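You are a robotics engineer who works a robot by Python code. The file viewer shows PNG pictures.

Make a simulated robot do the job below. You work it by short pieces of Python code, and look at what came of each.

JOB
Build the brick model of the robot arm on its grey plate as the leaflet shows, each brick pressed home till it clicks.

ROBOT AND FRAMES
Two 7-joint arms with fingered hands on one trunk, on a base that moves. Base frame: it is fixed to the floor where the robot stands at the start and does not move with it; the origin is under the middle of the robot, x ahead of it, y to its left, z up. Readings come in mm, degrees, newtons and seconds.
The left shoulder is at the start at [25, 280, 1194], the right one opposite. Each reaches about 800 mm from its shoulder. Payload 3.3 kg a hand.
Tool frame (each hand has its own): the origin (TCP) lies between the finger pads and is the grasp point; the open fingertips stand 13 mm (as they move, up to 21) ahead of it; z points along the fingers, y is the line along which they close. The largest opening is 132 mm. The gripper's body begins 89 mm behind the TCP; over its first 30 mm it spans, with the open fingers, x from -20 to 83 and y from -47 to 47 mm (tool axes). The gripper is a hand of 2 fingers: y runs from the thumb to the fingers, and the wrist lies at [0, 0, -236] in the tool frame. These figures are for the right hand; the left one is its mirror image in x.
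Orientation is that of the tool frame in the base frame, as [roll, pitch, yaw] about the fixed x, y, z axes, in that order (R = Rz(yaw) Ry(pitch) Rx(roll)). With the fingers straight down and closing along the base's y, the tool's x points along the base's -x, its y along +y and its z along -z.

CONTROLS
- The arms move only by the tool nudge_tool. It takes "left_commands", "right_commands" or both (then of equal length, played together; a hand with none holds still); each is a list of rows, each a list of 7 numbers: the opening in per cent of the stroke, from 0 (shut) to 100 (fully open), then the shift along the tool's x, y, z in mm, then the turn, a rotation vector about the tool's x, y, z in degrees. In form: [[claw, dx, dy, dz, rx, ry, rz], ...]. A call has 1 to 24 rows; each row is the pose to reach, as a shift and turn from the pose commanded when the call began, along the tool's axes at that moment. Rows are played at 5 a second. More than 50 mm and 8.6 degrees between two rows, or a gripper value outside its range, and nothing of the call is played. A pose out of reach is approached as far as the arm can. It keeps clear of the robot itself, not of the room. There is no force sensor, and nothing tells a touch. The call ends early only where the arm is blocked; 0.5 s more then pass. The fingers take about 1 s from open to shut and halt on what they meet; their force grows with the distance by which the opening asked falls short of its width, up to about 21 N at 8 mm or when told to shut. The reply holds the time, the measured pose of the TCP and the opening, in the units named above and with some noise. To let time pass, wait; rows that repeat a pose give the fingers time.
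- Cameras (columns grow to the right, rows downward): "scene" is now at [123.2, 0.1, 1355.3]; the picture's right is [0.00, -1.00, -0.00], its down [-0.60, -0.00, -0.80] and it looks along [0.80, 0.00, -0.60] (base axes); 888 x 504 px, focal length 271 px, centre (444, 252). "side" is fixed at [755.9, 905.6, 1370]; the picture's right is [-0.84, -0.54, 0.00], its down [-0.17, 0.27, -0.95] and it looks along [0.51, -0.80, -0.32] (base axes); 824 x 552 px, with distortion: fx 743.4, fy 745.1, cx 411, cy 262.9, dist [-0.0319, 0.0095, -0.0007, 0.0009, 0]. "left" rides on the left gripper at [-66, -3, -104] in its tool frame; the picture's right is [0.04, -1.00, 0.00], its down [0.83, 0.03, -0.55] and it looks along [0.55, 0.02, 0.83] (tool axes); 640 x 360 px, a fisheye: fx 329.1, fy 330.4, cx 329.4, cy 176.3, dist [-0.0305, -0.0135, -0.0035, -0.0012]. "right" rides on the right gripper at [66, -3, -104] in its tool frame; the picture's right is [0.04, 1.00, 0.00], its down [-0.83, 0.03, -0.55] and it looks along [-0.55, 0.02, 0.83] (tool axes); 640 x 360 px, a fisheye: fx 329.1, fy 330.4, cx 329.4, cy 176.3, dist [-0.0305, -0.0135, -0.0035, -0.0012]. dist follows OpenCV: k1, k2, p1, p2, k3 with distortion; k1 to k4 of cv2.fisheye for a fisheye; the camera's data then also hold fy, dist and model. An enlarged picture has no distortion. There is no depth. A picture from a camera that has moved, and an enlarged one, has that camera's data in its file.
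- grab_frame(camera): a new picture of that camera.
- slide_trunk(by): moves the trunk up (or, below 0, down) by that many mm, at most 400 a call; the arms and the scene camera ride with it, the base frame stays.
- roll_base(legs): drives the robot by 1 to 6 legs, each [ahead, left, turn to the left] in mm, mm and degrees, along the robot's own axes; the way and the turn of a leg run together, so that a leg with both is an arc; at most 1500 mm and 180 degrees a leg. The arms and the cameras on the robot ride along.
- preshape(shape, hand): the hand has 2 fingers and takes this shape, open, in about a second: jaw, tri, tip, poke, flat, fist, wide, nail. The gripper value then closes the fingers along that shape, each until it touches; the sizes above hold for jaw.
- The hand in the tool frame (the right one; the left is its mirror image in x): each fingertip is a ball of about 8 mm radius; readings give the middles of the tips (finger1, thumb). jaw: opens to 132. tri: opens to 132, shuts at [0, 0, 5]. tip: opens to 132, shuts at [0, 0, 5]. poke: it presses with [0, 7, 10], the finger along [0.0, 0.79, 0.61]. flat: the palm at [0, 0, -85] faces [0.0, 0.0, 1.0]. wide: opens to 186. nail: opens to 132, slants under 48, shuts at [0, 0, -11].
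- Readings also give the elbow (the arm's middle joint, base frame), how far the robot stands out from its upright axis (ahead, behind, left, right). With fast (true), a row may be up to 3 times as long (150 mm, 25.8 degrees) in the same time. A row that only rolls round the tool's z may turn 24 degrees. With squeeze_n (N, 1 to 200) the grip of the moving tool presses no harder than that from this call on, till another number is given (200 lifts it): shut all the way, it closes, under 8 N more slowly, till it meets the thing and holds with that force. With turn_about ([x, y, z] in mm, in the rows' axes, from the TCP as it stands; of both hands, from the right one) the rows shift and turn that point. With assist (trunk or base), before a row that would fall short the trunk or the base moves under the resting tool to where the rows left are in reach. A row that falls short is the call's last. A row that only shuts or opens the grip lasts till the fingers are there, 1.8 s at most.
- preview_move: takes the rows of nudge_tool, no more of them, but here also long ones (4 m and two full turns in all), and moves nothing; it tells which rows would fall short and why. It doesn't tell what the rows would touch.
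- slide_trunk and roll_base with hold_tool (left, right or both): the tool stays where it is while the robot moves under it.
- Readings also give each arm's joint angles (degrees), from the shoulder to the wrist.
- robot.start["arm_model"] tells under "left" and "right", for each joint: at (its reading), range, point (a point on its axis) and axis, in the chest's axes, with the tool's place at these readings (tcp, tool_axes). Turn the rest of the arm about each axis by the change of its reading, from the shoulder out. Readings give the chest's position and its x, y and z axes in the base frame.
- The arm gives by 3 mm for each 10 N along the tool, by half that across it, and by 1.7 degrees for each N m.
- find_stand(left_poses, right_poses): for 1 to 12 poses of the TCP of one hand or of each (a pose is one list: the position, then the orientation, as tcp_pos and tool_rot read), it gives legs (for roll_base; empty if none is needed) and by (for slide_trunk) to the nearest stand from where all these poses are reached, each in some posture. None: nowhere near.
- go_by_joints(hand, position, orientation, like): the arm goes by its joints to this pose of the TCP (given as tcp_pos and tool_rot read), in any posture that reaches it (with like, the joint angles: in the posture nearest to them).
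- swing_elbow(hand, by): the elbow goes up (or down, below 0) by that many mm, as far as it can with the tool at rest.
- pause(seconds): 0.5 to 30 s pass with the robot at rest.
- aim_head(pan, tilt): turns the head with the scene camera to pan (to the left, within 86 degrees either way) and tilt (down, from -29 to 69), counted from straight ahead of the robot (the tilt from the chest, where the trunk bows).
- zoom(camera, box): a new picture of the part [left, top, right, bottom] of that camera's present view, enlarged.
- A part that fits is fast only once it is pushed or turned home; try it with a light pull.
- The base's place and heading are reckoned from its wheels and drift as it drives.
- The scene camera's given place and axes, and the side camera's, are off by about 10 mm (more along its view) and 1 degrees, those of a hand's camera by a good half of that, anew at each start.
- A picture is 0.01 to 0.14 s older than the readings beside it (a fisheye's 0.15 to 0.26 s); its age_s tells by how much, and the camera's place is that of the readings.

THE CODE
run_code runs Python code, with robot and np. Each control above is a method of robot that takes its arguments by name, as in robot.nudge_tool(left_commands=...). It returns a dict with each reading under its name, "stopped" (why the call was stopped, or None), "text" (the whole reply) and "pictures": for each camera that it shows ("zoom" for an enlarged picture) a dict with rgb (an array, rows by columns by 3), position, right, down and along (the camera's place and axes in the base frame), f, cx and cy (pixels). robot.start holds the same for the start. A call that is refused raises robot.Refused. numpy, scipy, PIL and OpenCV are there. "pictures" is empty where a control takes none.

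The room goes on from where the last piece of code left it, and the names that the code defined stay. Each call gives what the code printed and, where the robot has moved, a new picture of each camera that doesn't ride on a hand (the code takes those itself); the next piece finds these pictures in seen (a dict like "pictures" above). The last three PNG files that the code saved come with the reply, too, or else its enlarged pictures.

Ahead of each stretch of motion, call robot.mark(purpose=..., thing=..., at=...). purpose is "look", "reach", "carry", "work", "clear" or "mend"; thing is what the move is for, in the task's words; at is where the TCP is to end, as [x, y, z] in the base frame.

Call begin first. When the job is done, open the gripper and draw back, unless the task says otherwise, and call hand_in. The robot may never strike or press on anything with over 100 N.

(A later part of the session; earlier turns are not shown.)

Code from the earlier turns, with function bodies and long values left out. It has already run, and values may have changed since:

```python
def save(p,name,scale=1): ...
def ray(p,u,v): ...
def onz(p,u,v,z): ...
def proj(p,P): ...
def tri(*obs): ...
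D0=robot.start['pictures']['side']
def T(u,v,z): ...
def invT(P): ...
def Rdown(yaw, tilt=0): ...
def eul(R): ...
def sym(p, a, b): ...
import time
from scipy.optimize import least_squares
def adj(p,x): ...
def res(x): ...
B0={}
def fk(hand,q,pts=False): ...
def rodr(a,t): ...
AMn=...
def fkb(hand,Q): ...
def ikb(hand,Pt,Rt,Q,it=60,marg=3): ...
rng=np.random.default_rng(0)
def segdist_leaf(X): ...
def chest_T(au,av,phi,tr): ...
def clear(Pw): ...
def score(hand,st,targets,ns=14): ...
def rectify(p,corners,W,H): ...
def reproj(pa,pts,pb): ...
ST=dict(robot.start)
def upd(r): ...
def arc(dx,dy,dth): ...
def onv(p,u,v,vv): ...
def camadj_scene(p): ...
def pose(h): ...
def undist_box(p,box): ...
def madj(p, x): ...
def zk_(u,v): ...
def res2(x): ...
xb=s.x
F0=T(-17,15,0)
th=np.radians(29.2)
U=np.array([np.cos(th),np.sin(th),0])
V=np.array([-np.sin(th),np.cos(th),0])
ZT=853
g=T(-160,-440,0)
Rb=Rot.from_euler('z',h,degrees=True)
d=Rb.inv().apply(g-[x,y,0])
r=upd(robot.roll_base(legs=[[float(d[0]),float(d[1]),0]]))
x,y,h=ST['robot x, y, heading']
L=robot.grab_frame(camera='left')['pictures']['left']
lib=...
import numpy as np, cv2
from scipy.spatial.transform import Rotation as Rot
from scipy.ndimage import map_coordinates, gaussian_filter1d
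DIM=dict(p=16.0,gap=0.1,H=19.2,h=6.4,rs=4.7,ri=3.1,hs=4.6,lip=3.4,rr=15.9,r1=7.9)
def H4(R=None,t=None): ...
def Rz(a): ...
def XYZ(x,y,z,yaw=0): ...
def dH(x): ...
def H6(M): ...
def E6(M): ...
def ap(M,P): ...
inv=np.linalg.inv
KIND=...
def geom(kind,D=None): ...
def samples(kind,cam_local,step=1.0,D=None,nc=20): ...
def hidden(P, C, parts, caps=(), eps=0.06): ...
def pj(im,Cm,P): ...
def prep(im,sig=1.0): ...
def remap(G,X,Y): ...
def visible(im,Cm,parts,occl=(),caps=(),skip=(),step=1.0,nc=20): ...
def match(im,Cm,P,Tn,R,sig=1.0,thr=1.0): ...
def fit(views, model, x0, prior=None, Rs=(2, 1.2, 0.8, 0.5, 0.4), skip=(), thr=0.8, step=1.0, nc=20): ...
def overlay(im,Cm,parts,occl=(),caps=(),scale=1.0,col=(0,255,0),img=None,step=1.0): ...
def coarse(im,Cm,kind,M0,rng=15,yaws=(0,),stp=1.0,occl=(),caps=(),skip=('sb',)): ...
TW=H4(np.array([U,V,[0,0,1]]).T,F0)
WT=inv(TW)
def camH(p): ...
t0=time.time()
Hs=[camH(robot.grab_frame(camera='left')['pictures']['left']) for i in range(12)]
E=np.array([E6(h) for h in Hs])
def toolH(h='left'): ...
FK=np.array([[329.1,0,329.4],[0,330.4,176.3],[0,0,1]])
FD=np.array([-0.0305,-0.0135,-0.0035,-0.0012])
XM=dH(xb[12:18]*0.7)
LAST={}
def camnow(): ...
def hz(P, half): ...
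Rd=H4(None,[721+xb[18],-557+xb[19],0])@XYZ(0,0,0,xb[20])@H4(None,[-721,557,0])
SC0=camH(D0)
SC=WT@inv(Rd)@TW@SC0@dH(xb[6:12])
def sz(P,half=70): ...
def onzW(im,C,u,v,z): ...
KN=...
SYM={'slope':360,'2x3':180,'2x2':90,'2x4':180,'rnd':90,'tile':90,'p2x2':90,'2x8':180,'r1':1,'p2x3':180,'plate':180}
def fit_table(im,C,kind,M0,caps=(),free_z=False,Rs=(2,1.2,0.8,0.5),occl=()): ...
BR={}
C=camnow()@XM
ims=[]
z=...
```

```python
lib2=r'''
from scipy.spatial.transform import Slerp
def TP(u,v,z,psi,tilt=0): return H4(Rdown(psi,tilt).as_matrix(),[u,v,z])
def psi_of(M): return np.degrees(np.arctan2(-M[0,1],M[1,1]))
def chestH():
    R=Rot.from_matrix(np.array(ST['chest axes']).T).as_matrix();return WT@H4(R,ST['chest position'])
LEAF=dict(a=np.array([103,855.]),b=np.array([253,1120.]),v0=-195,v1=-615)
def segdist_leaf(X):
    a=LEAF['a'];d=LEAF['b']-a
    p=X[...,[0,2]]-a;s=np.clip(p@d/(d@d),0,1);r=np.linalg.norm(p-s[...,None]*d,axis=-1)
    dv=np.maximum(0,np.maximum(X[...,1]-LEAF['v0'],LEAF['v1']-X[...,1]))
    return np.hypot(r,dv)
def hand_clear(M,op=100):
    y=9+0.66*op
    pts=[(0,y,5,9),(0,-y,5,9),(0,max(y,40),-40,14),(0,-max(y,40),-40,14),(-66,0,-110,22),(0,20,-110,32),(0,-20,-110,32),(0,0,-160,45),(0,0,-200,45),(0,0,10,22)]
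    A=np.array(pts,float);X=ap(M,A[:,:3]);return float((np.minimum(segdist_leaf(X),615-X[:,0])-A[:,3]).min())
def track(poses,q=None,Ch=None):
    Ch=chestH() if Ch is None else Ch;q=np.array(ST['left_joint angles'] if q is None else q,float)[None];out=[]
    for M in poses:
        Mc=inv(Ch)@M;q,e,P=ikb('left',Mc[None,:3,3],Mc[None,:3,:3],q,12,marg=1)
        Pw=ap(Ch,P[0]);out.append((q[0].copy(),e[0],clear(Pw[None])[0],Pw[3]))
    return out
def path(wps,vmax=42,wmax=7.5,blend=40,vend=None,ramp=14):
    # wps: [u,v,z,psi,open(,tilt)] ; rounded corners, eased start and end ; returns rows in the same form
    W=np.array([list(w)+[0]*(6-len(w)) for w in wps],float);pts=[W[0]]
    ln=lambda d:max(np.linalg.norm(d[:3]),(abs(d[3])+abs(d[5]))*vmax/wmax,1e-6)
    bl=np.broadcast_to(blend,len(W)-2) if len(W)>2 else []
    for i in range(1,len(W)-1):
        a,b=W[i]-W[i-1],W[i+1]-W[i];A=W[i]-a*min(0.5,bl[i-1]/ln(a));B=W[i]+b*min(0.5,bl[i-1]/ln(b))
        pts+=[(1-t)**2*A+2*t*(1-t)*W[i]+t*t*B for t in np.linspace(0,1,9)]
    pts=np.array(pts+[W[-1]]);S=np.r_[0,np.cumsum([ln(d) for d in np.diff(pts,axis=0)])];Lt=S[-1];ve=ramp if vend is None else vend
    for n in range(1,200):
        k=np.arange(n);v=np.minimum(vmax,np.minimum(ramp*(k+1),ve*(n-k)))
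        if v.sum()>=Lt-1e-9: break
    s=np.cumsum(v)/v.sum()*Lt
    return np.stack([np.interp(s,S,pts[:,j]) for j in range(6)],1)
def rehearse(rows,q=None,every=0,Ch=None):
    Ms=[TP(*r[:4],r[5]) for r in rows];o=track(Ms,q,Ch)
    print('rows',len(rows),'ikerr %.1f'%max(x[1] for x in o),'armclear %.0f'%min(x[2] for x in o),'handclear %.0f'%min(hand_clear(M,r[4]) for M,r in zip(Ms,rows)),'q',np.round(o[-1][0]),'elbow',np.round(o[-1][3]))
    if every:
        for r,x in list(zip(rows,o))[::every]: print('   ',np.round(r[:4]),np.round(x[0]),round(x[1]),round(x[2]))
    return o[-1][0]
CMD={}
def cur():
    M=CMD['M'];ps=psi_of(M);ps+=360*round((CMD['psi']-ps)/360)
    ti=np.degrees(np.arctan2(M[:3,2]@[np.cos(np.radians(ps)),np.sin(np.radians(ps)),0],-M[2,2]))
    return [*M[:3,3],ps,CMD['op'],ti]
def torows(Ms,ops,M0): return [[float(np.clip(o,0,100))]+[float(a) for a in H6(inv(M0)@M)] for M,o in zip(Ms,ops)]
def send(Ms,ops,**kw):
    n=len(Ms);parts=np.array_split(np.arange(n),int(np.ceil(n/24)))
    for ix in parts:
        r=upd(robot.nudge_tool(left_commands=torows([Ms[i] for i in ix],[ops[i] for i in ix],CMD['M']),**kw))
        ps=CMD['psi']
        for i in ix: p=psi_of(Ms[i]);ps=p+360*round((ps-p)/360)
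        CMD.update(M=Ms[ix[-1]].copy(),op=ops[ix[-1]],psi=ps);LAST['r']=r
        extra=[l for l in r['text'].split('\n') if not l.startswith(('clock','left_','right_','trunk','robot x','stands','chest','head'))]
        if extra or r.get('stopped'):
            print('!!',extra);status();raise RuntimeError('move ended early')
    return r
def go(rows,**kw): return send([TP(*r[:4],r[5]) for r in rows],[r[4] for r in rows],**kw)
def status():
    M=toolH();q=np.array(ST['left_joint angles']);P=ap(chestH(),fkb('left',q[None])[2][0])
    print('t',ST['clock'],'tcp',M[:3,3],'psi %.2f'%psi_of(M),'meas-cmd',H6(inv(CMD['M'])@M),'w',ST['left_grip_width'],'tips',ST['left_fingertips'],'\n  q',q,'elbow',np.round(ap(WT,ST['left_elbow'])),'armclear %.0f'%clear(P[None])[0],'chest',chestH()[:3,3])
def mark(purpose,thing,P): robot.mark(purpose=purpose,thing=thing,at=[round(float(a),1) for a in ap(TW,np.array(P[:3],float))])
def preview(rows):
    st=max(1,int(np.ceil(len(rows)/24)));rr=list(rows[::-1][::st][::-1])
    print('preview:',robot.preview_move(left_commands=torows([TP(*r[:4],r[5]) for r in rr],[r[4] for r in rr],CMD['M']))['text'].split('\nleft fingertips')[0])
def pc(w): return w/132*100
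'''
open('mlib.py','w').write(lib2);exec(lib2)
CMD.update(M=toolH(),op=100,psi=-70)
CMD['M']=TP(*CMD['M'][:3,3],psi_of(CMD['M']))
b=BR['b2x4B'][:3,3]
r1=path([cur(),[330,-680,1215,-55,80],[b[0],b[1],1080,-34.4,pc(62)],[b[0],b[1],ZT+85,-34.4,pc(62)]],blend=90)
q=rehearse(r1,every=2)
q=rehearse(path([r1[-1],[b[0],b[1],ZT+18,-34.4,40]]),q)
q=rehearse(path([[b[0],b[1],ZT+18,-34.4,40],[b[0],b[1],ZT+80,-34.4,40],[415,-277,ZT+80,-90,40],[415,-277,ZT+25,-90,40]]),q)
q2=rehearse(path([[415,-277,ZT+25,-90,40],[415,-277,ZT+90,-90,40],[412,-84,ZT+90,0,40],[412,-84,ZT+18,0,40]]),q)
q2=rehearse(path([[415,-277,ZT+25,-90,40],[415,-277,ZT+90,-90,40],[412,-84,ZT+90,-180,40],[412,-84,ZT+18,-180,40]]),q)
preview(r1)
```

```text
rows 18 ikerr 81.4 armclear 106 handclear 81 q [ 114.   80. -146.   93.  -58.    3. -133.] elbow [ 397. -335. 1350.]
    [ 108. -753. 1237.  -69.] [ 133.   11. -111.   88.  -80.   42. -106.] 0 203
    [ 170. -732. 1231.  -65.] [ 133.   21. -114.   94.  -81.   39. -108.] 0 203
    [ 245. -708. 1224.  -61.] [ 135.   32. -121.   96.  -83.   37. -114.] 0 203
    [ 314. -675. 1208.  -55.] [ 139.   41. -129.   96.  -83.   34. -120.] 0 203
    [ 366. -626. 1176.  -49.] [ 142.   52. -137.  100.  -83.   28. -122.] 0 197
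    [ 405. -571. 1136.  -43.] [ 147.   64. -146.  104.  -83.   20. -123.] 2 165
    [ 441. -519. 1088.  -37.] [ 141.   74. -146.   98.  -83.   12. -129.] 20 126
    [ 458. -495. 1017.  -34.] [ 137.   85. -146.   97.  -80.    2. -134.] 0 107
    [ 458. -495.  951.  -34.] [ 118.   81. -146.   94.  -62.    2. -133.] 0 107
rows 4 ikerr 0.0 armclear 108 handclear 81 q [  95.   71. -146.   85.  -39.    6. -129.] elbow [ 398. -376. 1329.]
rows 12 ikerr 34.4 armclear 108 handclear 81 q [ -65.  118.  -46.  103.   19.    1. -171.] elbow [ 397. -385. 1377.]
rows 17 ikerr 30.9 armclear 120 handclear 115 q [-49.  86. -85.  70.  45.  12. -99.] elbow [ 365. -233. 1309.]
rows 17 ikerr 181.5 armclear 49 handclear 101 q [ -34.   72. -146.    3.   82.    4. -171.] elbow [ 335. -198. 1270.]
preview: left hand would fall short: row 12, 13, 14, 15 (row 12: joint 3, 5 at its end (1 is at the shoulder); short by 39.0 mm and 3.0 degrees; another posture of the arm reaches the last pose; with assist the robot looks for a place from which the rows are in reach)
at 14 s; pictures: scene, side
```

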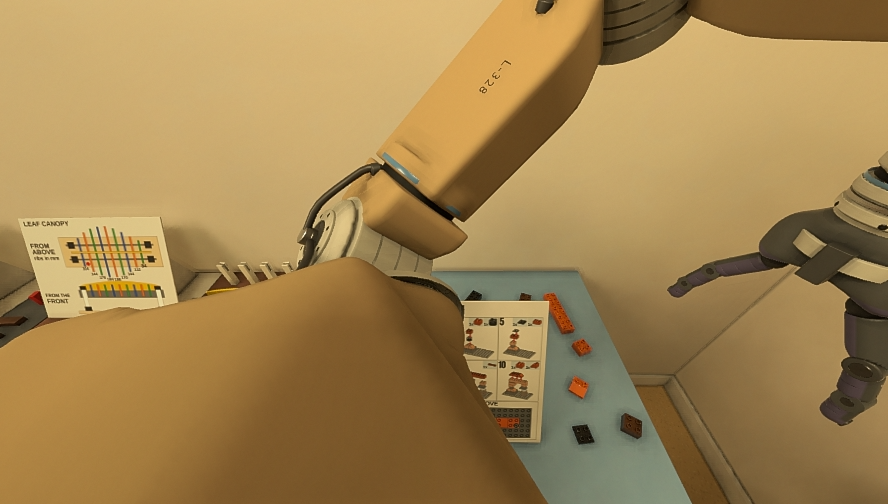

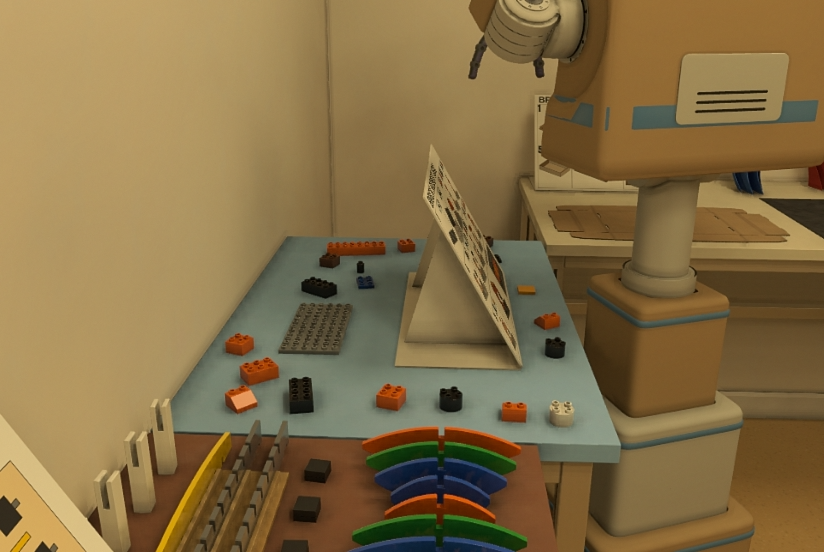

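```python
def manifold(M,Ch,n=150):
    m=AMn['left'];Mc=inv(Ch)@M;rg=m['rg'].copy();Q0=rng.uniform(rg[:,0],rg[:,1],(n,7));m['rg'][6]=[-720,720]
    Q,e,P=ikb('left',np.tile(Mc[:3,3],(n,1)),np.tile(Mc[:3,:3],(n,1,1)),Q0,50,marg=2);m['rg'][:]=rg
    Q[:,6]=(Q[:,6]+180)%360-180;Pw=ap(Ch,P);cl=clear(Pw);k=(e<1)&(cl>15);return Q[k],Pw[k,3],cl[k]
Ch=chestH();print(E6(Ch),ap(Ch,[15,280,0]))
for dz in (0,80):
  C2=H4(None,[0,0,dz])@Ch
  for nm,P in [('plate lo',(430,-280,875)),('plate hi',(430,-330,1060)),('right',(420,-740,870)),('left',(490,-65,870)),('white',(60,-55,870))]:
    Q,El,cl=manifold(TP(*P,-90),C2);o=np.argsort(np.round(Q[:,2]/400)*1000+Q[:,4]);print(dz,nm,len(Q))
    for i in o[np.linspace(0,len(o)-1,min(7,len(o))).astype(int)]: print('    ',np.round(Q[i]),np.round(El[i]),round(cl[i]))
```

```text
[-162.39 -445.7  1343.7    -0.03    0.43  -70.18] [ 106.1  -364.86 1343.44]
0 plate lo 87
     [-51.  46.  52.  89. -81. -26. 122.] [ 273. -162. 1214.] 37
     [-61.  52.  48.  91. -72. -18. 127.] [ 288. -157. 1247.] 72
     [  39.  103. -110.   98.  -19.    2.  155.] [ 368. -237. 1368.] 127
     [-31. 104. -61.  99.   3.   3. 167.] [ 390. -301. 1378.] 126
     [-64. 112. -46.  98.  21.   2. 177.] [ 398. -354. 1365.] 127
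     [  81.   51.  133.   94.   54.   -8. -165.] [ 387. -435. 1299.] 122
     [  57.   38.  120.   89.   81.  -25. -151.] [ 351. -460. 1215.] 65
0 plate hi 71
     [ 71. 121. -78. 116. -82.   7. 157.] [ 316. -166. 1391.] 140
     [ 43. 126. -71. 118. -59.  13. 161.] [ 312. -192. 1460.] 140
     [-10. 139. -72. 120.  -2.  18. 173.] [ 319. -335. 1543.] 140
     [168.  40. 108. 120.   0.  18. 174.] [ 320. -343. 1543.] 140
     [156.  37. 105. 120.  15.  18. 177.] [ 325. -386. 1537.] 140
     [ 120.   33.   94.  118.   60.   12. -173.] [ 345. -492. 1457.] 140
     [ 102.   33.   88.  116.   82.    7. -169.] [ 353. -515. 1391.] 140
0 right 49
     [ 58.  24.  -7.  12. -46. -64.  96.] [ 297. -552. 1224.] 48
     [  73.   19. -142.   17.  -46.   44. -175.] [ 268. -585. 1238.] 47
     [  73.   19. -142.   17.  -45.   44. -175.] [ 268. -585. 1239.] 48
     [ 62.  24. -12.   5. -45. -59.  95.] [ 296. -562. 1240.] 62
     [ 52.  23.   2.  22. -43. -71.  92.] [ 292. -540. 1201.] 25
     [  76.   22. -145.   27.  -40.   41. -168.] [ 283. -581. 1256.] 63
     [ 62.  12.  29.   7.  45. -60.   5.] [ 263. -586. 1235.] 39
0 left 92
     [-41.  66. -12.  12. -48.  44.  93.] [ 333. -218. 1231.] 71
     [-34.  48. 115.  21. -46. -70.   7.] [ 288. -183. 1204.] 27
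     [114. 107. 144.  41.  19.  41. 159.] [ 335. -193. 1283.] 80
     [ -51.   71.  -69.   29.   41.   39. -179.] [ 327. -192. 1259.] 80
     [-22.  62. 140.   6.  47. -58. -86.] [ 333. -213. 1239.] 76
     [ -47.   66.  -76.   18.   48.   42. -171.] [ 312. -184. 1240.] 69
     [ -45.   61.  -73.    8.   48.   48. -170.] [ 296. -179. 1221.] 46
0 white 60
     [ 88. 141. 141. 101.  40.  -7. 102.] [ 185.  -83. 1330.] 163
     [101. 133. 117.  99.  56. -13. 110.] [ 218. -100. 1290.] 128
     [-64.  50. -87.  97.  68. -19. 116.] [ 234. -119. 1251.] 88
     [124. 131.  80.  95.  75. -23. 119.] [ 237. -130. 1230.] 64
     [130. 132.  70.  94.  80. -26. 121.] [ 238. -138. 1214.] 46
     [132. 132.  68.  94.  81. -27. 122.] [ 237. -140. 1210.] 42
     [ -47.   48. -114.   94.   82.  -28.  122.] [ 237. -142. 1207.] 38
80 plate lo 96
     [-28.  32.  58.  68. -77. -48.  89.] [ 236. -214. 1210.] 25
     [-38.  41.  42.  71. -69. -32. 102.] [ 260. -191. 1246.] 61
     [-55.  78. -10.  82. -23.   1. 147.] [ 360. -232. 1364.] 127
     [-27.  85. -51.  82. -11.   3. 156.] [ 376. -262. 1374.] 126
     [  23.   86. -107.   83.   -5.    4.  161.] [ 381. -277. 1377.] 126
     [  55.   44.  144.   75.   57.  -17. -146.] [ 357. -432. 1290.] 115
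     [  34.   27.  114.   68.   76.  -47. -120.] [ 296. -434. 1213.] 37
80 plate hi 87
     [  99.  119. -108.  109.  -82.   -7.  151.] [ 320. -167. 1398.] 124
     [ 51. 116. -89. 113. -52.   2. 158.] [ 339. -198. 1487.] 135
     [ -3. 121. -69. 115. -15.   8. 169.] [ 359. -292. 1553.] 140
     [-26. 127. -65. 115.   6.   8. 176.] [ 367. -356. 1558.] 140
     [ -63.  138.  -68.  113.   45.    4. -172.] [ 370. -464. 1504.] 136
     [ -64.  138.  -68.  113.   46.    3. -172.] [ 370. -466. 1502.] 136
     [  86.   34.  103.  109.   81.   -7. -163.] [ 358. -513. 1401.] 124
80 right 0
80 left 0
80 white 55
     [-26. -17. 144.  72. -81. -61.  -2.] [ -10. -253. 1180.] 163
     [105. 145. 136.  84.  35.  -7. 109.] [ 168.  -91. 1341.] 163
     [-62.  42. -71.  82.  50. -15. 122.] [ 201. -115. 1306.] 143
     [-54.  43. -86.  80.  56. -20. 128.] [ 211. -129. 1286.] 119
     [145. 139.  59.  76.  69. -34. 142.] [ 218. -167. 1240.] 63
     [ -29.   38. -135.   75.   73.  -41.  148.] [ 213. -183. 1221.] 44
     [ -24.   35. -145.   74.   76.  -47.  153.] [ 207. -196. 1208.] 34
at 14 s; pictures: none, as the robot has not moved
```

```python
b=BR['b2x4B'][:3,3]
for via in ([290,-730,1030],[250,-740,980]):
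    r1=path([cur(),via+[-5,85],[b[0]-10,b[1]-60,975,45,pc(92)],[b[0],b[1],ZT+85,55.6,pc(92)]],blend=[120,40])
    q=rehearse(r1,every=3);preview(r1)
    r2=path([[b[0],b[1],ZT+85,55.6,40],[b[0],b[1],ZT+18,55.6,40],[b[0],b[1],ZT+80,55.6,40],[415,-277,ZT+80,0,40],[415,-277,ZT+25,0,40]],blend=1)
    q=rehearse(r2,q,every=3);preview(np.vstack([r1,r2]))
```

```text
rows 19 ikerr 0.0 armclear 105 handclear 43 q [ 101.   82. -128.   92.  -62.    1.  -45.] elbow [ 397. -328. 1338.]
    [ 103. -756. 1231.  -68.] [ 132.   10. -111.   88.  -80.   41. -104.] 0 203
    [ 162. -748. 1167.  -48.] [ 123.   21. -113.   96.  -78.   29.  -86.] 0 203
    [ 229. -738. 1095.  -25.] [ 114.   31. -117.   96.  -74.   19.  -72.] 0 196
    [ 298. -709. 1037.   -3.] [ 108.   41. -120.   94.  -71.   12.  -61.] 0 135
    [ 368. -644. 1003.   20.] [ 105.   57. -123.   96.  -69.    6.  -52.] 0 118
    [ 438. -564.  977.   42.] [ 105.   72. -126.   92.  -68.    4.  -48.] 0 129
    [ 458. -495.  938.   56.] [ 101.   82. -128.   92.  -62.    1.  -45.] 0 105
preview: every row is in reach
rows 14 ikerr 0.0 armclear 105 handclear 97 q [ 102.  122. -135.   98.  -56.  -11. -134.] elbow [ 304. -155. 1297.]
    [ 458. -495.  924.   56.] [  98.   81. -130.   90.  -58.    1.  -45.] 0 105
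    [ 458. -495.  928.   56.] [ 100.   81. -130.   91.  -59.    1.  -45.] 0 105
    [ 441. -411.  933.   34.] [ 104.  100. -128.  101.  -67.   -7.  -75.] 0 112
    [ 424. -325.  933.   12.] [  99.  118. -120.  106.  -69.  -10. -110.] 0 127
    [ 415. -277.  892.    0.] [ 100.  123. -130.  100.  -59.  -11. -133.] 0 112
preview: every row is in reach
rows 19 ikerr 0.0 armclear 81 handclear 45 q [  99.   82. -127.   92.  -62.    0.  -45.] elbow [ 397. -328. 1337.]
    [ 101. -756. 1229.  -68.] [ 131.   10. -111.   88.  -79.   41. -103.] 0 203
    [ 149. -751. 1150.  -48.] [ 121.   19. -112.   96.  -76.   27.  -83.] 0 203
    [ 202. -745. 1061.  -25.] [ 109.   27. -116.   96.  -71.   15.  -68.] 0 176
    [ 266. -717.  997.   -3.] [ 101.   37. -119.   94.  -67.    7.  -56.] 0 103
    [ 347. -649.  978.   20.] [ 100.   54. -122.   97.  -66.    3.  -49.] 0 87
    [ 435. -564.  974.   42.] [ 103.   72. -124.   92.  -68.    3.  -48.] 0 131
    [ 458. -495.  938.   56.] [  99.   82. -127.   92.  -62.    0.  -45.] 0 105
preview: every row is in reach
rows 14 ikerr 0.0 armclear 105 handclear 97 q [ 101.  121. -135.   99.  -55.  -10. -134.] elbow [ 306. -156. 1300.]
    [ 458. -495.  924.   56.] [  97.   81. -128.   90.  -58.    1.  -45.] 0 105
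    [ 458. -495.  928.   56.] [  98.   81. -129.   91.  -59.    1.  -45.] 0 105
    [ 441. -411.  933.   34.] [ 103.  100. -127.  101.  -67.   -7.  -75.] 0 113
    [ 424. -325.  933.   12.] [  98.  117. -120.  106.  -69.  -10. -110.] 0 127
    [ 415. -277.  892.    0.] [  98.  122. -130.  101.  -58.  -10. -133.] 0 112
preview: every row is in reach
at 14 s; pictures: scene, side
```

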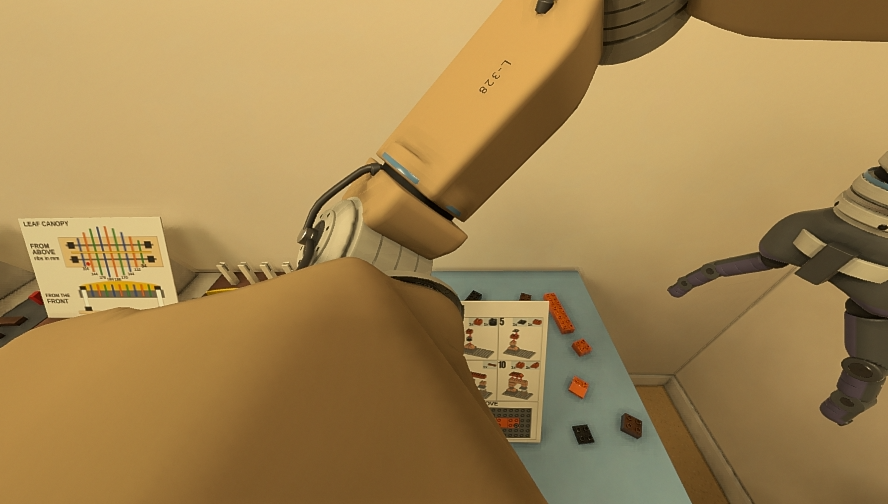

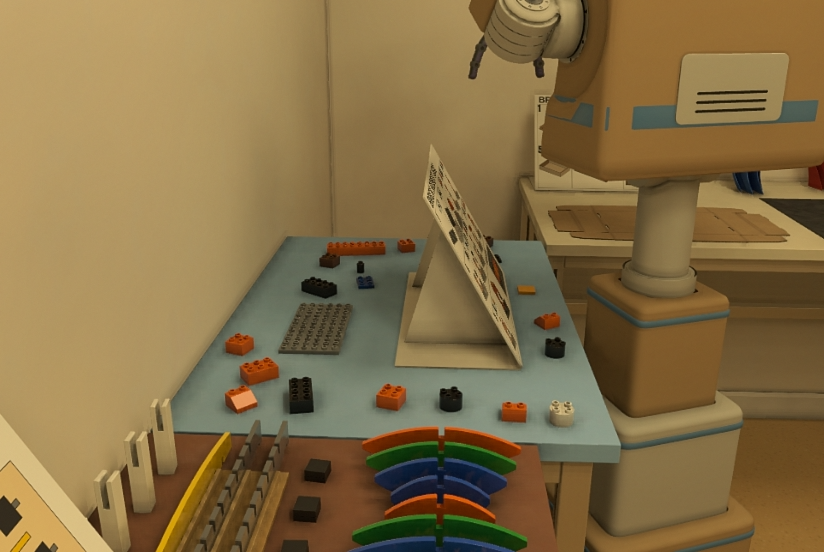

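```python
VIEWS=[]
def caps_now(M=None):
    M=LAST['C']@inv(NOM) if M is None else M;out=[]
    for t in ST['left_fingertips']:
        t=np.array(t,float);s=np.sign(t[1]);k=np.array([0,s*max(abs(t[1])*0.8+4,abs(t[1])*0.5+22),-42])
        out+=[(ap(M,t),ap(M,t+(k-t)*0.3),10.5),(ap(M,t+(k-t)*0.4),ap(M,k),14),(ap(M,k),ap(M,[0,s*28,-90]),16)]
    return out
Ln=robot.start['pictures']['left'];Rn=Rot.from_matrix(np.array([Ln['right'],Ln['down'],Ln['along']]).T).as_matrix()
NOM=H4(Rot.from_euler('xyz',robot.start['left_tool_rot'],degrees=True).as_matrix().T@Rn,[-66,-3,-104]);print(np.round(NOM,4).tolist())
def snap(names,half=45):
    for n in names:
        M=BR[n];z=hz(M[:3,3]+[0,0,10],half+(geom(KN[n])['a']-16));z.update(name=n,caps=caps_now(),t=ST['clock'],tool=toolH());VIEWS.append(z)
snap(['b2x4B','blue','brownA','slopeD','b1x1'])
r1=path([cur(),[310,-745,1035,-5,85],[b[0]-10,b[1]-60,975,45,pc(92)],[b[0],b[1],ZT+85,55.6,pc(92)]],blend=[120,40])
ra=path([cur(),[300,-750,1045,-8,85],[385,-650,1000,22,pc(92)]],blend=120);rehearse(ra)
mark('reach','black 2x4 brick',[b[0],b[1],ZT+18])
go(ra);status();camnow();print(H6(inv(toolH()@NOM)@LAST['C']))
save(LAST['p'],'z1.png',1.5)
```

```text
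[[0.0408, 0.8314, 0.5542, -66.0], [-0.9992, 0.0335, 0.0233, -3.0], [0.0008, -0.5547, 0.8321, -104.0], [0.0, 0.0, 0.0, 1.0]]
rows 15 ikerr 0.0 armclear 129 handclear 63 q [ 104.   56. -123.   90.  -69.    8.  -54.] elbow [ 382. -460. 1374.]
!! ["left joints allow a turn about the tool's z of: [120.0, -230.0]"]
t 17.8 tcp [ 385.35 -649.98 1000.5 ] psi 22.00 meas-cmd [-0.33 -0.11 -0.5   0.1   0.2  -0.  ] w 88.5 tips [[-0.4, 52.9, 5.4], [-0.8, -54.7, 4.9]] 
  q [ 108.1   55.7 -127.9   92.4  -66.4    8.9  -52.6] elbow [ 380. -456. 1384.] armclear 131 chest [-160.12 -445.94 1342.7 ]
Traceback (most recent call last):
  File "code24", line 18, in <module>
    go(ra);status();camnow();print(H6(inv(toolH()@NOM)@LAST['C']))
    ~~^^^^
RuntimeError: move ended early
at 18 s; pictures: scene, side, 083_zoom.png, 084_zoom.png, 085_zoom.png
```

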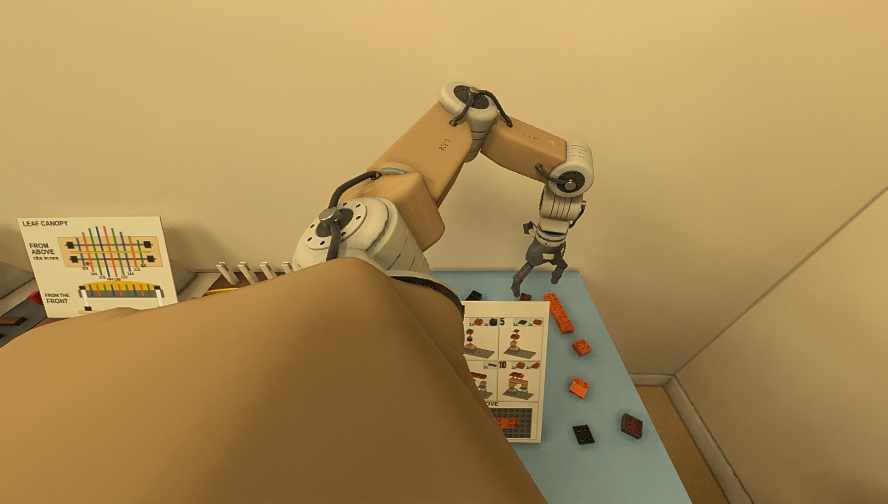

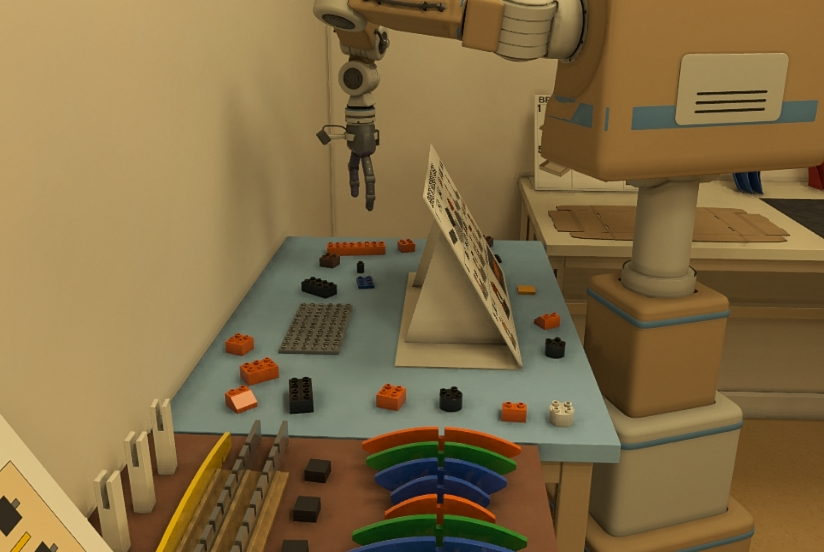

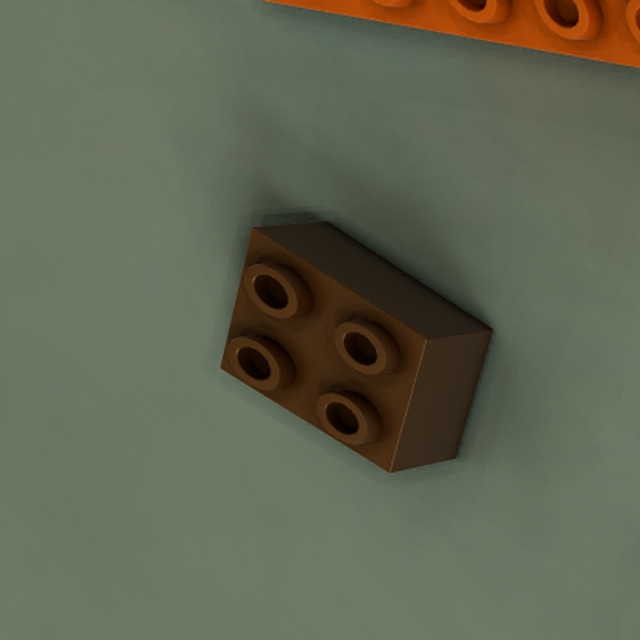

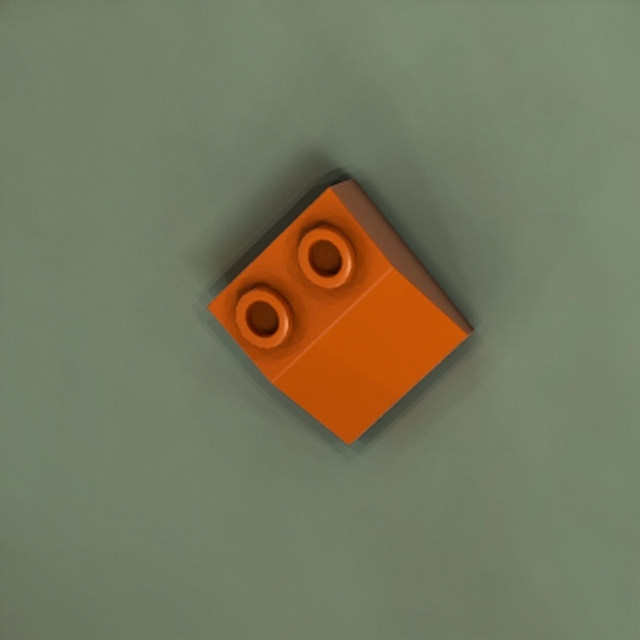

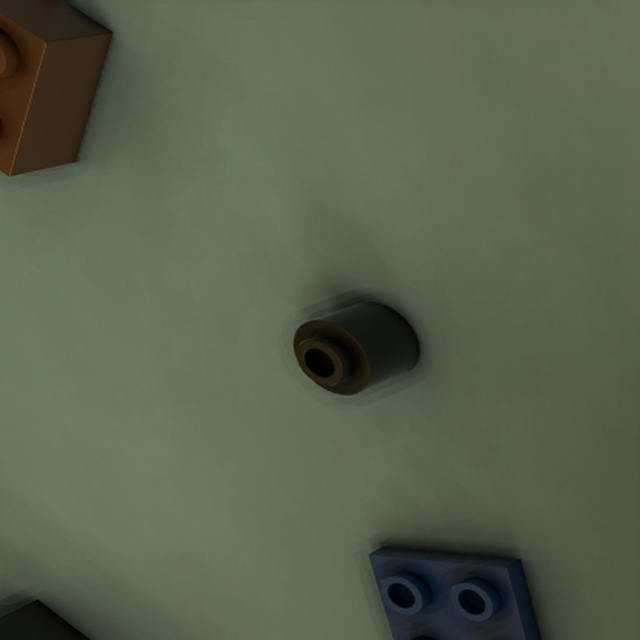

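```python
lib2=lib2.replace("'chest','head'))]","'chest','head','left joints allow'))]");open('mlib.py','w').write(lib2)
_c=dict(CMD);exec(lib2);CMD.update(_c)
def blank(): save(np.zeros((4,4,3),np.uint8),'z0.png')
C=camnow()@XM;print(H6(inv(toolH()@NOM)@LAST['C']))
for n in ('o2x8','o2x2C','brownB'):
    P=np.r_[B0[n][:2]+[-10,3],ZT];z=hz(P+[0,0,10],70+(40 if n=='o2x8' else 0))
    M,s=coarse(z,C,KN[n],XYZ(*P),rng=30,yaws=np.arange(0,SYM[KN[n]],5),stp=2,caps=caps_now())
    M,info=fit_table(z,C,KN[n],M,caps_now());BR[n]=M;print(n,E6(M),info['inl'],info['rms'],z['f'])
snap(['b2x4B','blue','brownA','slopeD','b1x1','o2x8','o2x2C'])
rb=path([cur(),[b[0]-12,b[1]-45,968,48,pc(94)],[b[0],b[1],ZT+85,55.6,pc(94)]],blend=40);rehearse(rb)
go(rb);status();C=camnow()@XM;print(H6(inv(toolH()@NOM)@LAST['C']))
snap(['b2x4B','blue','b1x1','brownA'])
save(LAST['p'],'z1.png',1.5)
save(np.hstack([cv2.resize(overlay(v,v['C']@XM,[(KN[v['name']],BR[v['name']])],caps=v['caps'],step=2),(400,400),interpolation=cv2.INTER_AREA) for v in [VIEWS[i] for i in (10,11,12,13)]]),'z2.png')
```

```text
[-0.4   0.15 -1.38  0.15 -0.13 -0.09]
o2x8 [ 409.56 -739.57  853.      0.      0.      9.05] 0.82 0.6 712.7
o2x2C [ 299.63 -768.52  853.      0.      0.     21.74] 0.82 0.63 1335.1
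brownB [ 122.55 -809.48  853.      0.      0.     61.4 ] 0.75 0.57 1820.2
rows 7 ikerr 0.0 armclear 105 handclear 97 q [ 105.   82. -133.   93.  -61.    1.  -44.] elbow [ 399. -328. 1339.]
t 20.2 tcp [ 456.44 -495.53  939.9 ] psi 55.30 meas-cmd [ 1.61  0.7  -1.9  -0.1   0.1   0.3 ] w 93.0 tips [[-0.2, 54.1, 5.1], [-0.4, -56.3, 5.1]] 
  q [ 101.3   83.7 -126.5   93.8  -64.4   -0.5  -44.9] elbow [ 398. -321. 1338.] armclear 106 chest [-160.81 -446.35 1341.6 ]
[-0.   -1.94 -0.96  0.21 -0.03 -0.03]
at 20 s; pictures: scene, side, z1.png, z2.png
```

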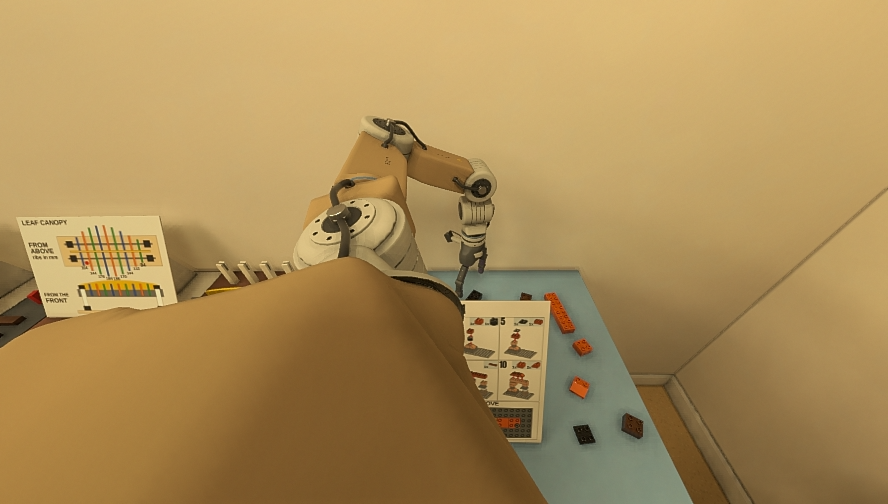

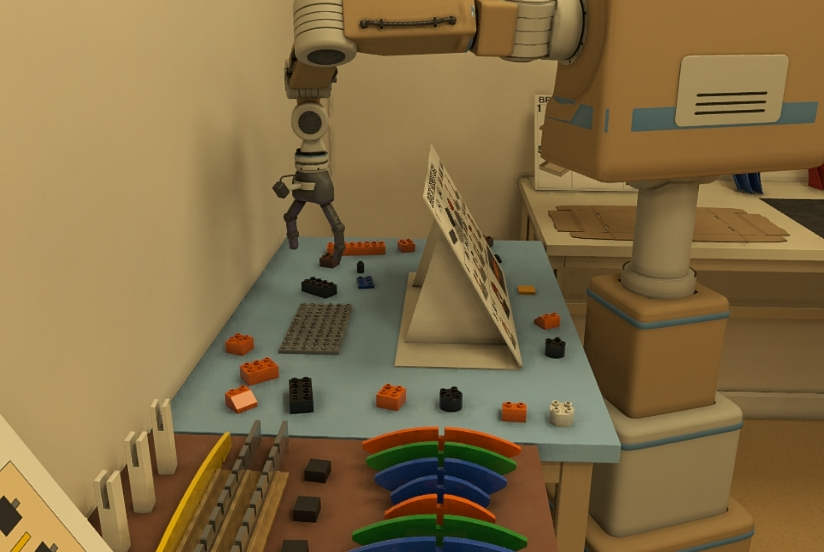

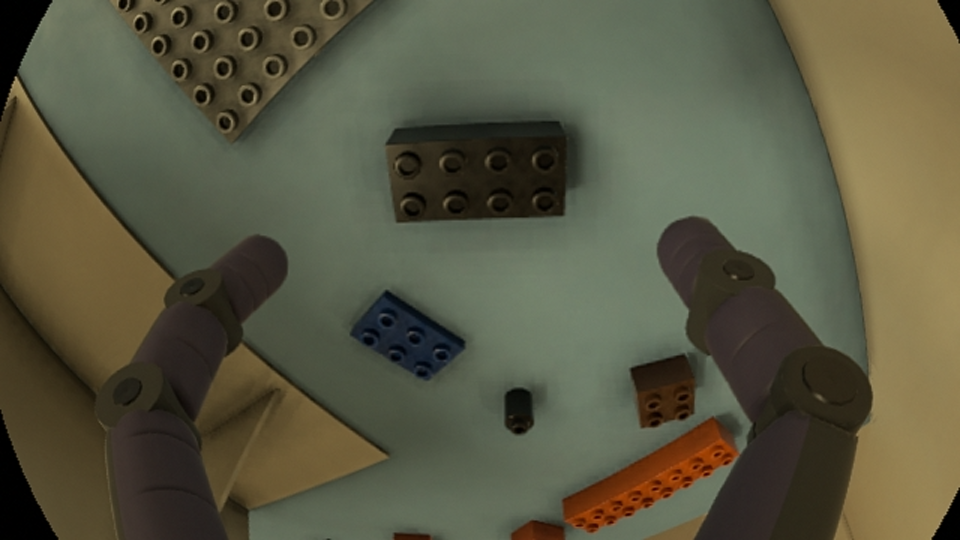

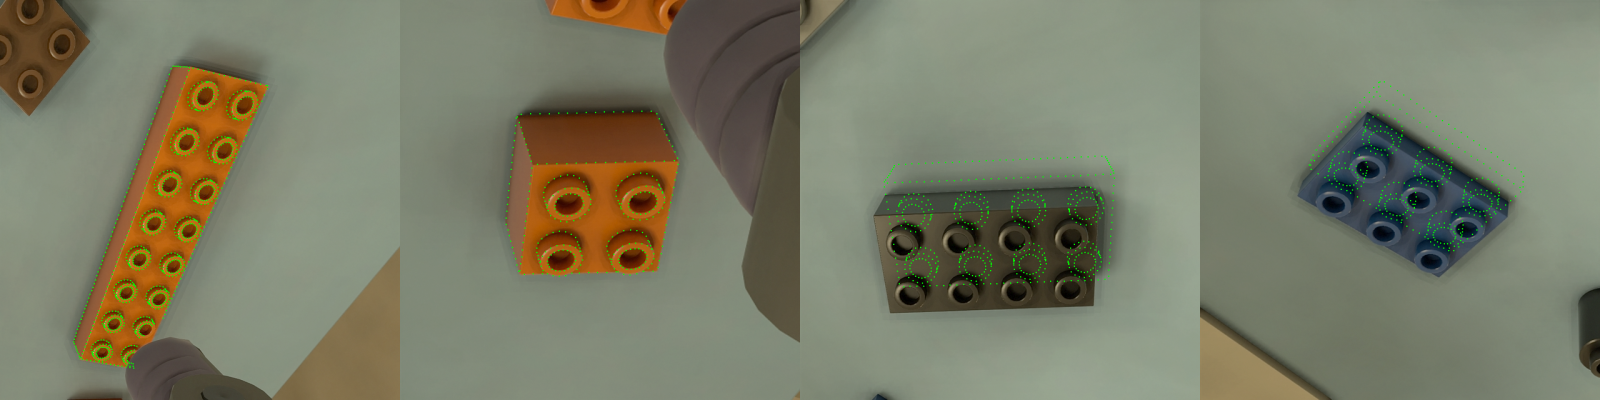

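```python
print(H6(inv(CMD['M']@NOM)@LAST['C']))
# plate first guess
PL0=XYZ(431,-329,ZT,90)
zp=hz([415,-405,ZT+8],70);zp.update(name='plate',caps=caps_now(),t=ST['clock'],tool=toolH());VIEWS.append(zp);KN['plate']='plate'
BR['plate'],s=coarse(zp,zp['C']@XM,'plate',PL0,rng=20,yaws=np.arange(-4,4.1,1),stp=1,caps=zp['caps'])
for v in VIEWS:
    C=v['C']@XM;n=v['name'];k=KN[n]
    M,s=coarse(v,C,k,BR[n],rng=14,yaws=(-3,0,3) if n!='plate' else (0,),stp=1,caps=v['caps'])
    M,info=fit_table(v,C,k,M,v['caps'],free_z=True,Rs=(2,1.2,0.8,0.5,0.4));v['Mc']=inv(C)@M
    print(v['t'],n,E6(M),info['inl'],info['rms'],round(v['f']))
save(overlay(zp,zp['C']@XM,[('plate',zp['C']@XM@zp['Mc'])],caps=zp['caps'],scale=1.4),'z1.png')
```

```text
[-0.1   0.26 -1.63  0.11 -0.27  0.16]
14.3 b2x4B [ 458.84 -493.73  851.82    0.      0.    145.52] 0.77 0.63 2064
14.3 blue [ 376.2  -543.71  851.15    0.      0.    102.01] 0.86 0.61 2064
14.3 brownA [ 465.75 -651.96  847.66    0.      0.     69.33] 0.81 0.51 2061
14.3 slopeD [ 208.31 -725.    849.89    0.      0.    144.74] 0.75 0.46 2314
14.3 b1x1 [ 398.68 -610.58  842.21    0.      0.     -0.24] 0.88 0.59 2064
Traceback (most recent call last):
  File "code26", line 9, in <module>
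    M,s=coarse(v,C,k,BR[n],rng=14,yaws=(-3,0,3) if n!='plate' else (0,),stp=1,caps=v['caps'])
        ~~~~~~^^^^^^^^^^^^^^^^^^^^^^^^^^^^^^^^^^^^^^^^^^^^^^^^^^^^^^^^^^^^^^^^^^^^^^^^^^^^^^^
ValueError: max() iterable argument is empty
at 20 s; pictures: 106_zoom.png
```

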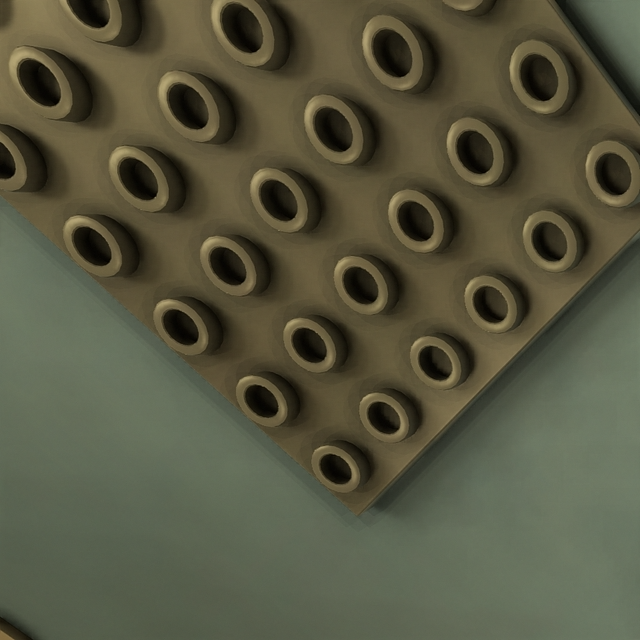

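```python
good=[]
for v in VIEWS:
    C=v['C']@XM;n=v['name'];k=KN[n]
    try:
        M,s=coarse(v,C,k,BR[n],rng=14,yaws=(-3,0,3) if n!='plate' else (0,),stp=1,caps=v['caps'])
        M,info=fit_table(v,C,k,M,v['caps'],free_z=True,Rs=(2,1.2,0.8,0.5,0.4));v['Mc']=inv(C)@M
        print(v['t'],n,E6(M),info['inl'],info['rms'],info['n'],round(v['f']))
        if info['inl']>0.45 and info['n']>80: good.append(v)
    except Exception as e: print(v['t'],n,'fail')
save(overlay(zp,zp['C']@XM,[('plate',zp['C']@XM@zp['Mc'])],caps=zp['caps'],scale=1.4),'z1.png')
def fitdims(items,keys,Rm=0.6):
    # items: (view, Cm, kind, M, caps); refits pose (6) of each + shared dims
    d0=np.array([DIM[k] for k in keys]);data=[]
    for v,Cm,kind,M,caps in items:
        P,Tn,L,K,I=visible(v,Cm,[(kind,M)],(),caps);sc=v['f']/np.median((P-Cm[:3,3])@Cm[:3,2])
        q,n,w,off=match(v,Cm,P,Tn,max(2,Rm*sc),1.0,0.8);data.append((v,Cm,kind,M,I,q,n,w,sc,L))
    def rf(x,raw=False):
        D=dict(DIM);D.update(zip(keys,x[:len(keys)]));o=[]
        for j,(v,Cm,kind,M,I,q,n,w,sc,L) in enumerate(data):
            M2=M@dH(x[len(keys)+6*j:len(keys)+6*j+6]);P=samples(kind,ap(inv(M),Cm[:3,3]),D=D)[0][I]
            o.append(((pj(v,Cm,ap(M2,P))-q)*n).sum(1)*np.sqrt(w))
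        return np.r_[np.concatenate(o),(x[:len(keys)]-d0)/0.5,x[len(keys):]/3]
    s=least_squares(rf,np.r_[d0,np.zeros(6*len(data))],loss='cauchy',f_scale=0.8)
    return dict(zip(keys,np.round(s.x[:len(keys)],3))),[d[3]@dH(s.x[len(keys)+6*j:len(keys)+6*j+6]) for j,d in enumerate(data)]
its=[(v,np.eye(4),KN[v['name']],v['Mc'],[(ap(inv(v['C']@XM),a),ap(inv(v['C']@XM),b_),r) for a,b_,r in v['caps']]) for v in good if v['t']>15]
for it in range(3):
    D,Ms=fitdims(its,['gap','H','h','rs','ri','hs','lip','r1']);print(D);DIM.update({k:float(a) for k,a in D.items()})
    its=[(a,b_,c,M,e) for (a,b_,c,d,e),M in zip(its,Ms)]
```

```text
14.3 b2x4B [ 458.84 -493.73  851.82    0.      0.    145.52] 0.77 0.63 748 2064
14.3 blue [ 376.2  -543.71  851.15    0.      0.    102.01] 0.86 0.61 576 2064
14.3 brownA [ 465.75 -651.96  847.66    0.      0.     69.33] 0.81 0.51 453 2061
14.3 slopeD [ 208.31 -725.    849.89    0.      0.    144.74] 0.75 0.46 344 2314
14.3 b1x1 [ 398.68 -610.58  842.21    0.      0.     -0.24] 0.88 0.59 143 2064
17.8 b2x4B fail
17.8 blue [ 370.05 -547.62  853.54    0.      0.    101.83] 0.38 0.65 575 1335
17.8 brownA [ 455.29 -654.93  852.69    0.      0.     69.71] 0.71 0.64 327 2055
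17.8 slopeD [ 198.   -728.14  852.      0.      0.    145.14] 0.56 0.42 354 2064
17.8 b1x1 [ 385.17 -616.21  853.      0.      0.     -4.85] 0.78 0.52 145 1912
17.8 o2x8 [ 409.57 -739.31  853.63    0.      0.      9.12] 0.82 0.59 1309 819
17.8 o2x2C [ 298.96 -769.12  852.19    0.      0.     21.72] 0.74 0.49 441 2064
20.2 b2x4B [ 449.62 -499.41  853.81    0.      0.    145.65] 0.76 0.61 728 942
20.2 blue [ 365.96 -549.87  853.64    0.      0.    102.12] 0.74 0.57 557 1383
20.2 b1x1 [ 380.74 -624.81  849.74    0.      0.     -5.41] 0.79 0.56 139 2064
20.2 brownA [ 452.92 -662.06  851.54    0.      0.     69.77] 0.77 0.52 211 1768
20.2 plate [ 423.44 -329.63  854.69    0.      0.     90.47] 0.61 0.65 1556 840
{'gap': np.float64(0.3), 'H': np.float64(18.799), 'h': np.float64(6.152), 'rs': np.float64(4.613), 'ri': np.float64(2.942), 'hs': np.float64(4.257), 'lip': np.float64(3.471), 'r1': np.float64(7.709)}
{'gap': np.float64(0.317), 'H': np.float64(18.751), 'h': np.float64(6.156), 'rs': np.float64(4.609), 'ri': np.float64(2.943), 'hs': np.float64(4.238), 'lip': np.float64(3.817), 'r1': np.float64(7.683)}
{'gap': np.float64(0.318), 'H': np.float64(18.747), 'h': np.float64(6.158), 'rs': np.float64(4.608), 'ri': np.float64(2.943), 'hs': np.float64(4.236), 'lip': np.float64(3.933), 'r1': np.float64(7.674)}
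at 20 s; pictures: z1.png
```

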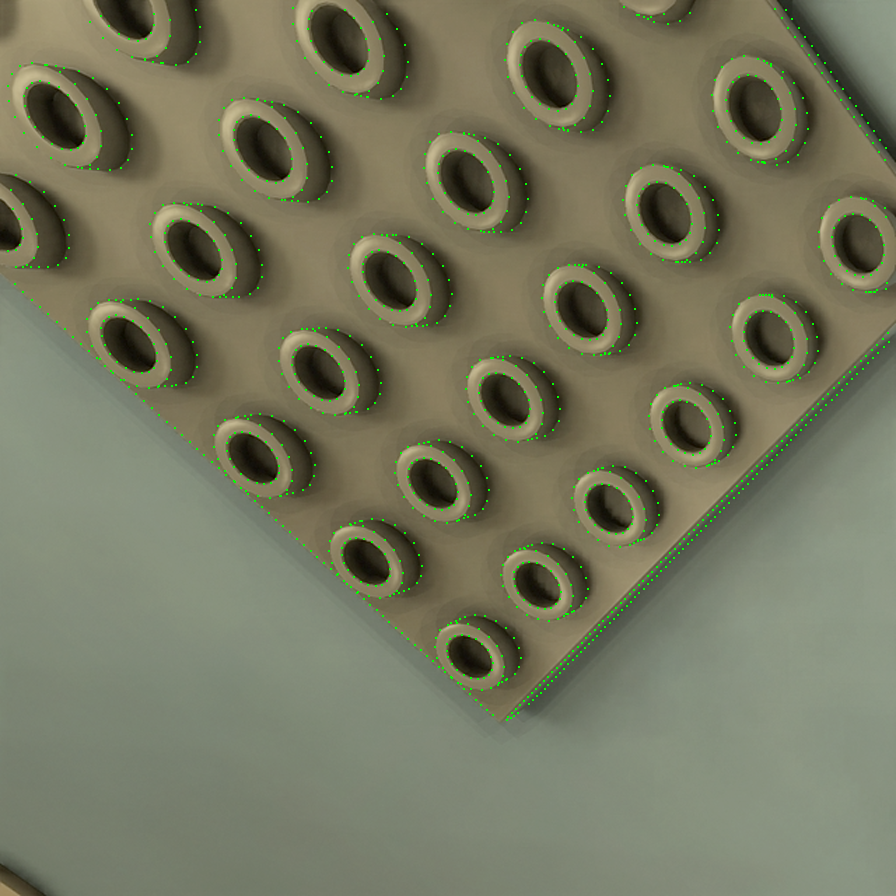

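```python
DIM.update(gap=0.28,H=18.85,h=6.15,rs=4.61,ri=2.95,hs=4.25,lip=3.9,r1=7.72,rr=15.72)
def to_cam_caps(v): 
    Ci=inv(v['C']@XM);return [(ap(Ci,a),ap(Ci,b_),r) for a,b_,r in v['caps']]
def corr(v,kind,Mc,caps,Rm=0.5,parts=None):
    parts=parts or [(kind,np.eye(4))]
    P,Tn,L,K,I=visible(v,np.eye(4),[(k,Mc@m) for k,m in parts],(),caps);sc=v['f']/np.median(P[:,2])
    q,n,w,off=match(v,np.eye(4),P,Tn,max(2,Rm*sc),1.0,0.8);k=(w>0)&(abs(off)<max(1.5,0.25*sc))
    return ap(inv(Mc),P)[k],q[k],n[k],w[k]
def refit6(v,kind,Mc,caps,prior=(3,3,3,2,2,3),Rs=(0.8,0.5,0.4),parts=None):
    parts=parts or [(kind,np.eye(4))]
    x,info=fit([v],lambda x,_:(np.eye(4),Mc@dH(x),parts,(),caps),np.zeros(6),prior=np.array(prior,float),Rs=Rs);return Mc@dH(x),info
CAL=[]
for v in good:
    cc=to_cam_caps(v);Mc,info=refit6(v,KN[v['name']],v['Mc'],cc)
    if info['inl']>0.55: CAL.append(dict(name=v['name'],t=v['t'],C=v['C'],im={k:v[k] for k in('f','cx','cy')},d=corr(v,KN[v['name']],Mc,cc)))
def calib(CAL,scale=False,sp=(0.6,0.08)):
    ns=sorted({c['name'] for c in CAL});ts=sorted({c['t'] for c in CAL});a=8;b_=a+3*len(ns)
    x0=np.r_[H6(XM),ZT,0,np.ravel([[*BR[n][:2,3],E6(BR[n])[5]] for n in ns]),np.zeros(6*len(ts))]
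    def rf(x):
        o=[x[:6]/[4,4,5,.5,.5,.5],[x[7]/(0.02 if scale else 1e-5)],(x[b_:].reshape(-1,6)/([sp[0]]*3+[sp[1]]*3)).ravel()];X=dH(x[:6])
        for c in CAL:
            i=a+3*ns.index(c['name']);j=b_+6*ts.index(c['t']);P,q,n,w=c['d']
            Cm=c['C']@inv(NOM)@dH(x[j:j+6])@NOM@X;M=XYZ(x[i],x[i+1],x[6],x[i+2])
            o.append(((pj(c['im'],Cm,ap(M,P*(1+x[7])))-q)*n).sum(1)*np.sqrt(w)/np.sqrt(max(1,len(w)/25))/0.7)
        return np.concatenate(o)
    s=least_squares(rf,x0);x=s.x;sd=np.sqrt(np.diag(inv(s.jac.T@s.jac)))
    print('XM',x[:6],'sd',sd[:6],'ZT %.2f +- %.2f scale %.4f +- %.4f'%(x[6],sd[6],x[7],sd[7]),'cost',round(s.cost,1))
    st=x[b_:].reshape(-1,6);print('station rms',np.sqrt((st**2).mean(0)))
    return dH(x[:6]),x[6],{n:XYZ(x[a+3*i],x[a+3*i+1],x[6],x[a+3*i+2]) for i,n in enumerate(ns)}
calib(CAL,True);XM,ZT,Bn=calib(CAL);BR.update(Bn)
for n in Bn: print(n,E6(Bn[n]))
ims=[]
for t in ST['left_fingertips']:
    Tl=LAST['C']@inv(NOM);P=ap(Tl,t);z=hz(P,22);Cm=z['C']@XM;img=(255*(z['rgb']/255.)**0.6).astype(np.uint8)
    d=P-Cm[:3,3];d/=np.linalg.norm(d);e1=np.cross(d,[1,0,0]);e1/=np.linalg.norm(e1);e2=np.cross(d,e1);a=np.linspace(0,6.28,60)[:,None]
    for u,v in pj(z,Cm,P+8*(np.cos(a)*e1+np.sin(a)*e2)): cv2.circle(img,(int(u),int(v)),1,(0,255,0),-1)
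    ims.append(img)
save(np.hstack(ims),'z1.png',0.8)
```

```text
XM [ 5.25  2.37  2.48  0.26  0.21 -0.19] sd [1.7  2.76 3.99 0.05 0.22 0.32] ZT 862.75 +- 4.69 scale -0.0051 +- 0.0029 cost 145.2
station rms [0.09 0.22 0.16 0.02 0.04 0.06]
XM [ 6.18  1.47  1.58  0.26  0.2  -0.21] sd [1.62 2.72 3.95 0.05 0.22 0.32] ZT 861.59 +- 4.64 scale -0.0000 +- 0.0000 cost 146.7
station rms [0.14 0.19 0.53 0.04 0.04 0.05]
b1x1 [ 388.99 -619.62  861.59    0.      0.     -7.7 ]
b2x4B [ 454.25 -499.4   861.59    0.      0.    145.68]
blue [ 371.69 -549.44  861.59    0.      0.    102.17]
brownA [ 458.55 -658.1   861.59    0.      0.     69.59]
o2x2C [ 304.11 -770.68  861.59    0.      0.     21.64]
o2x8 [ 413.02 -742.14  861.59    0.      0.      8.88]
plate [ 427.44 -330.03  861.59    0.      0.     90.69]
slopeD [ 204.89 -729.91  861.59    0.      0.    144.88]
at 20 s; pictures: z1.png
```

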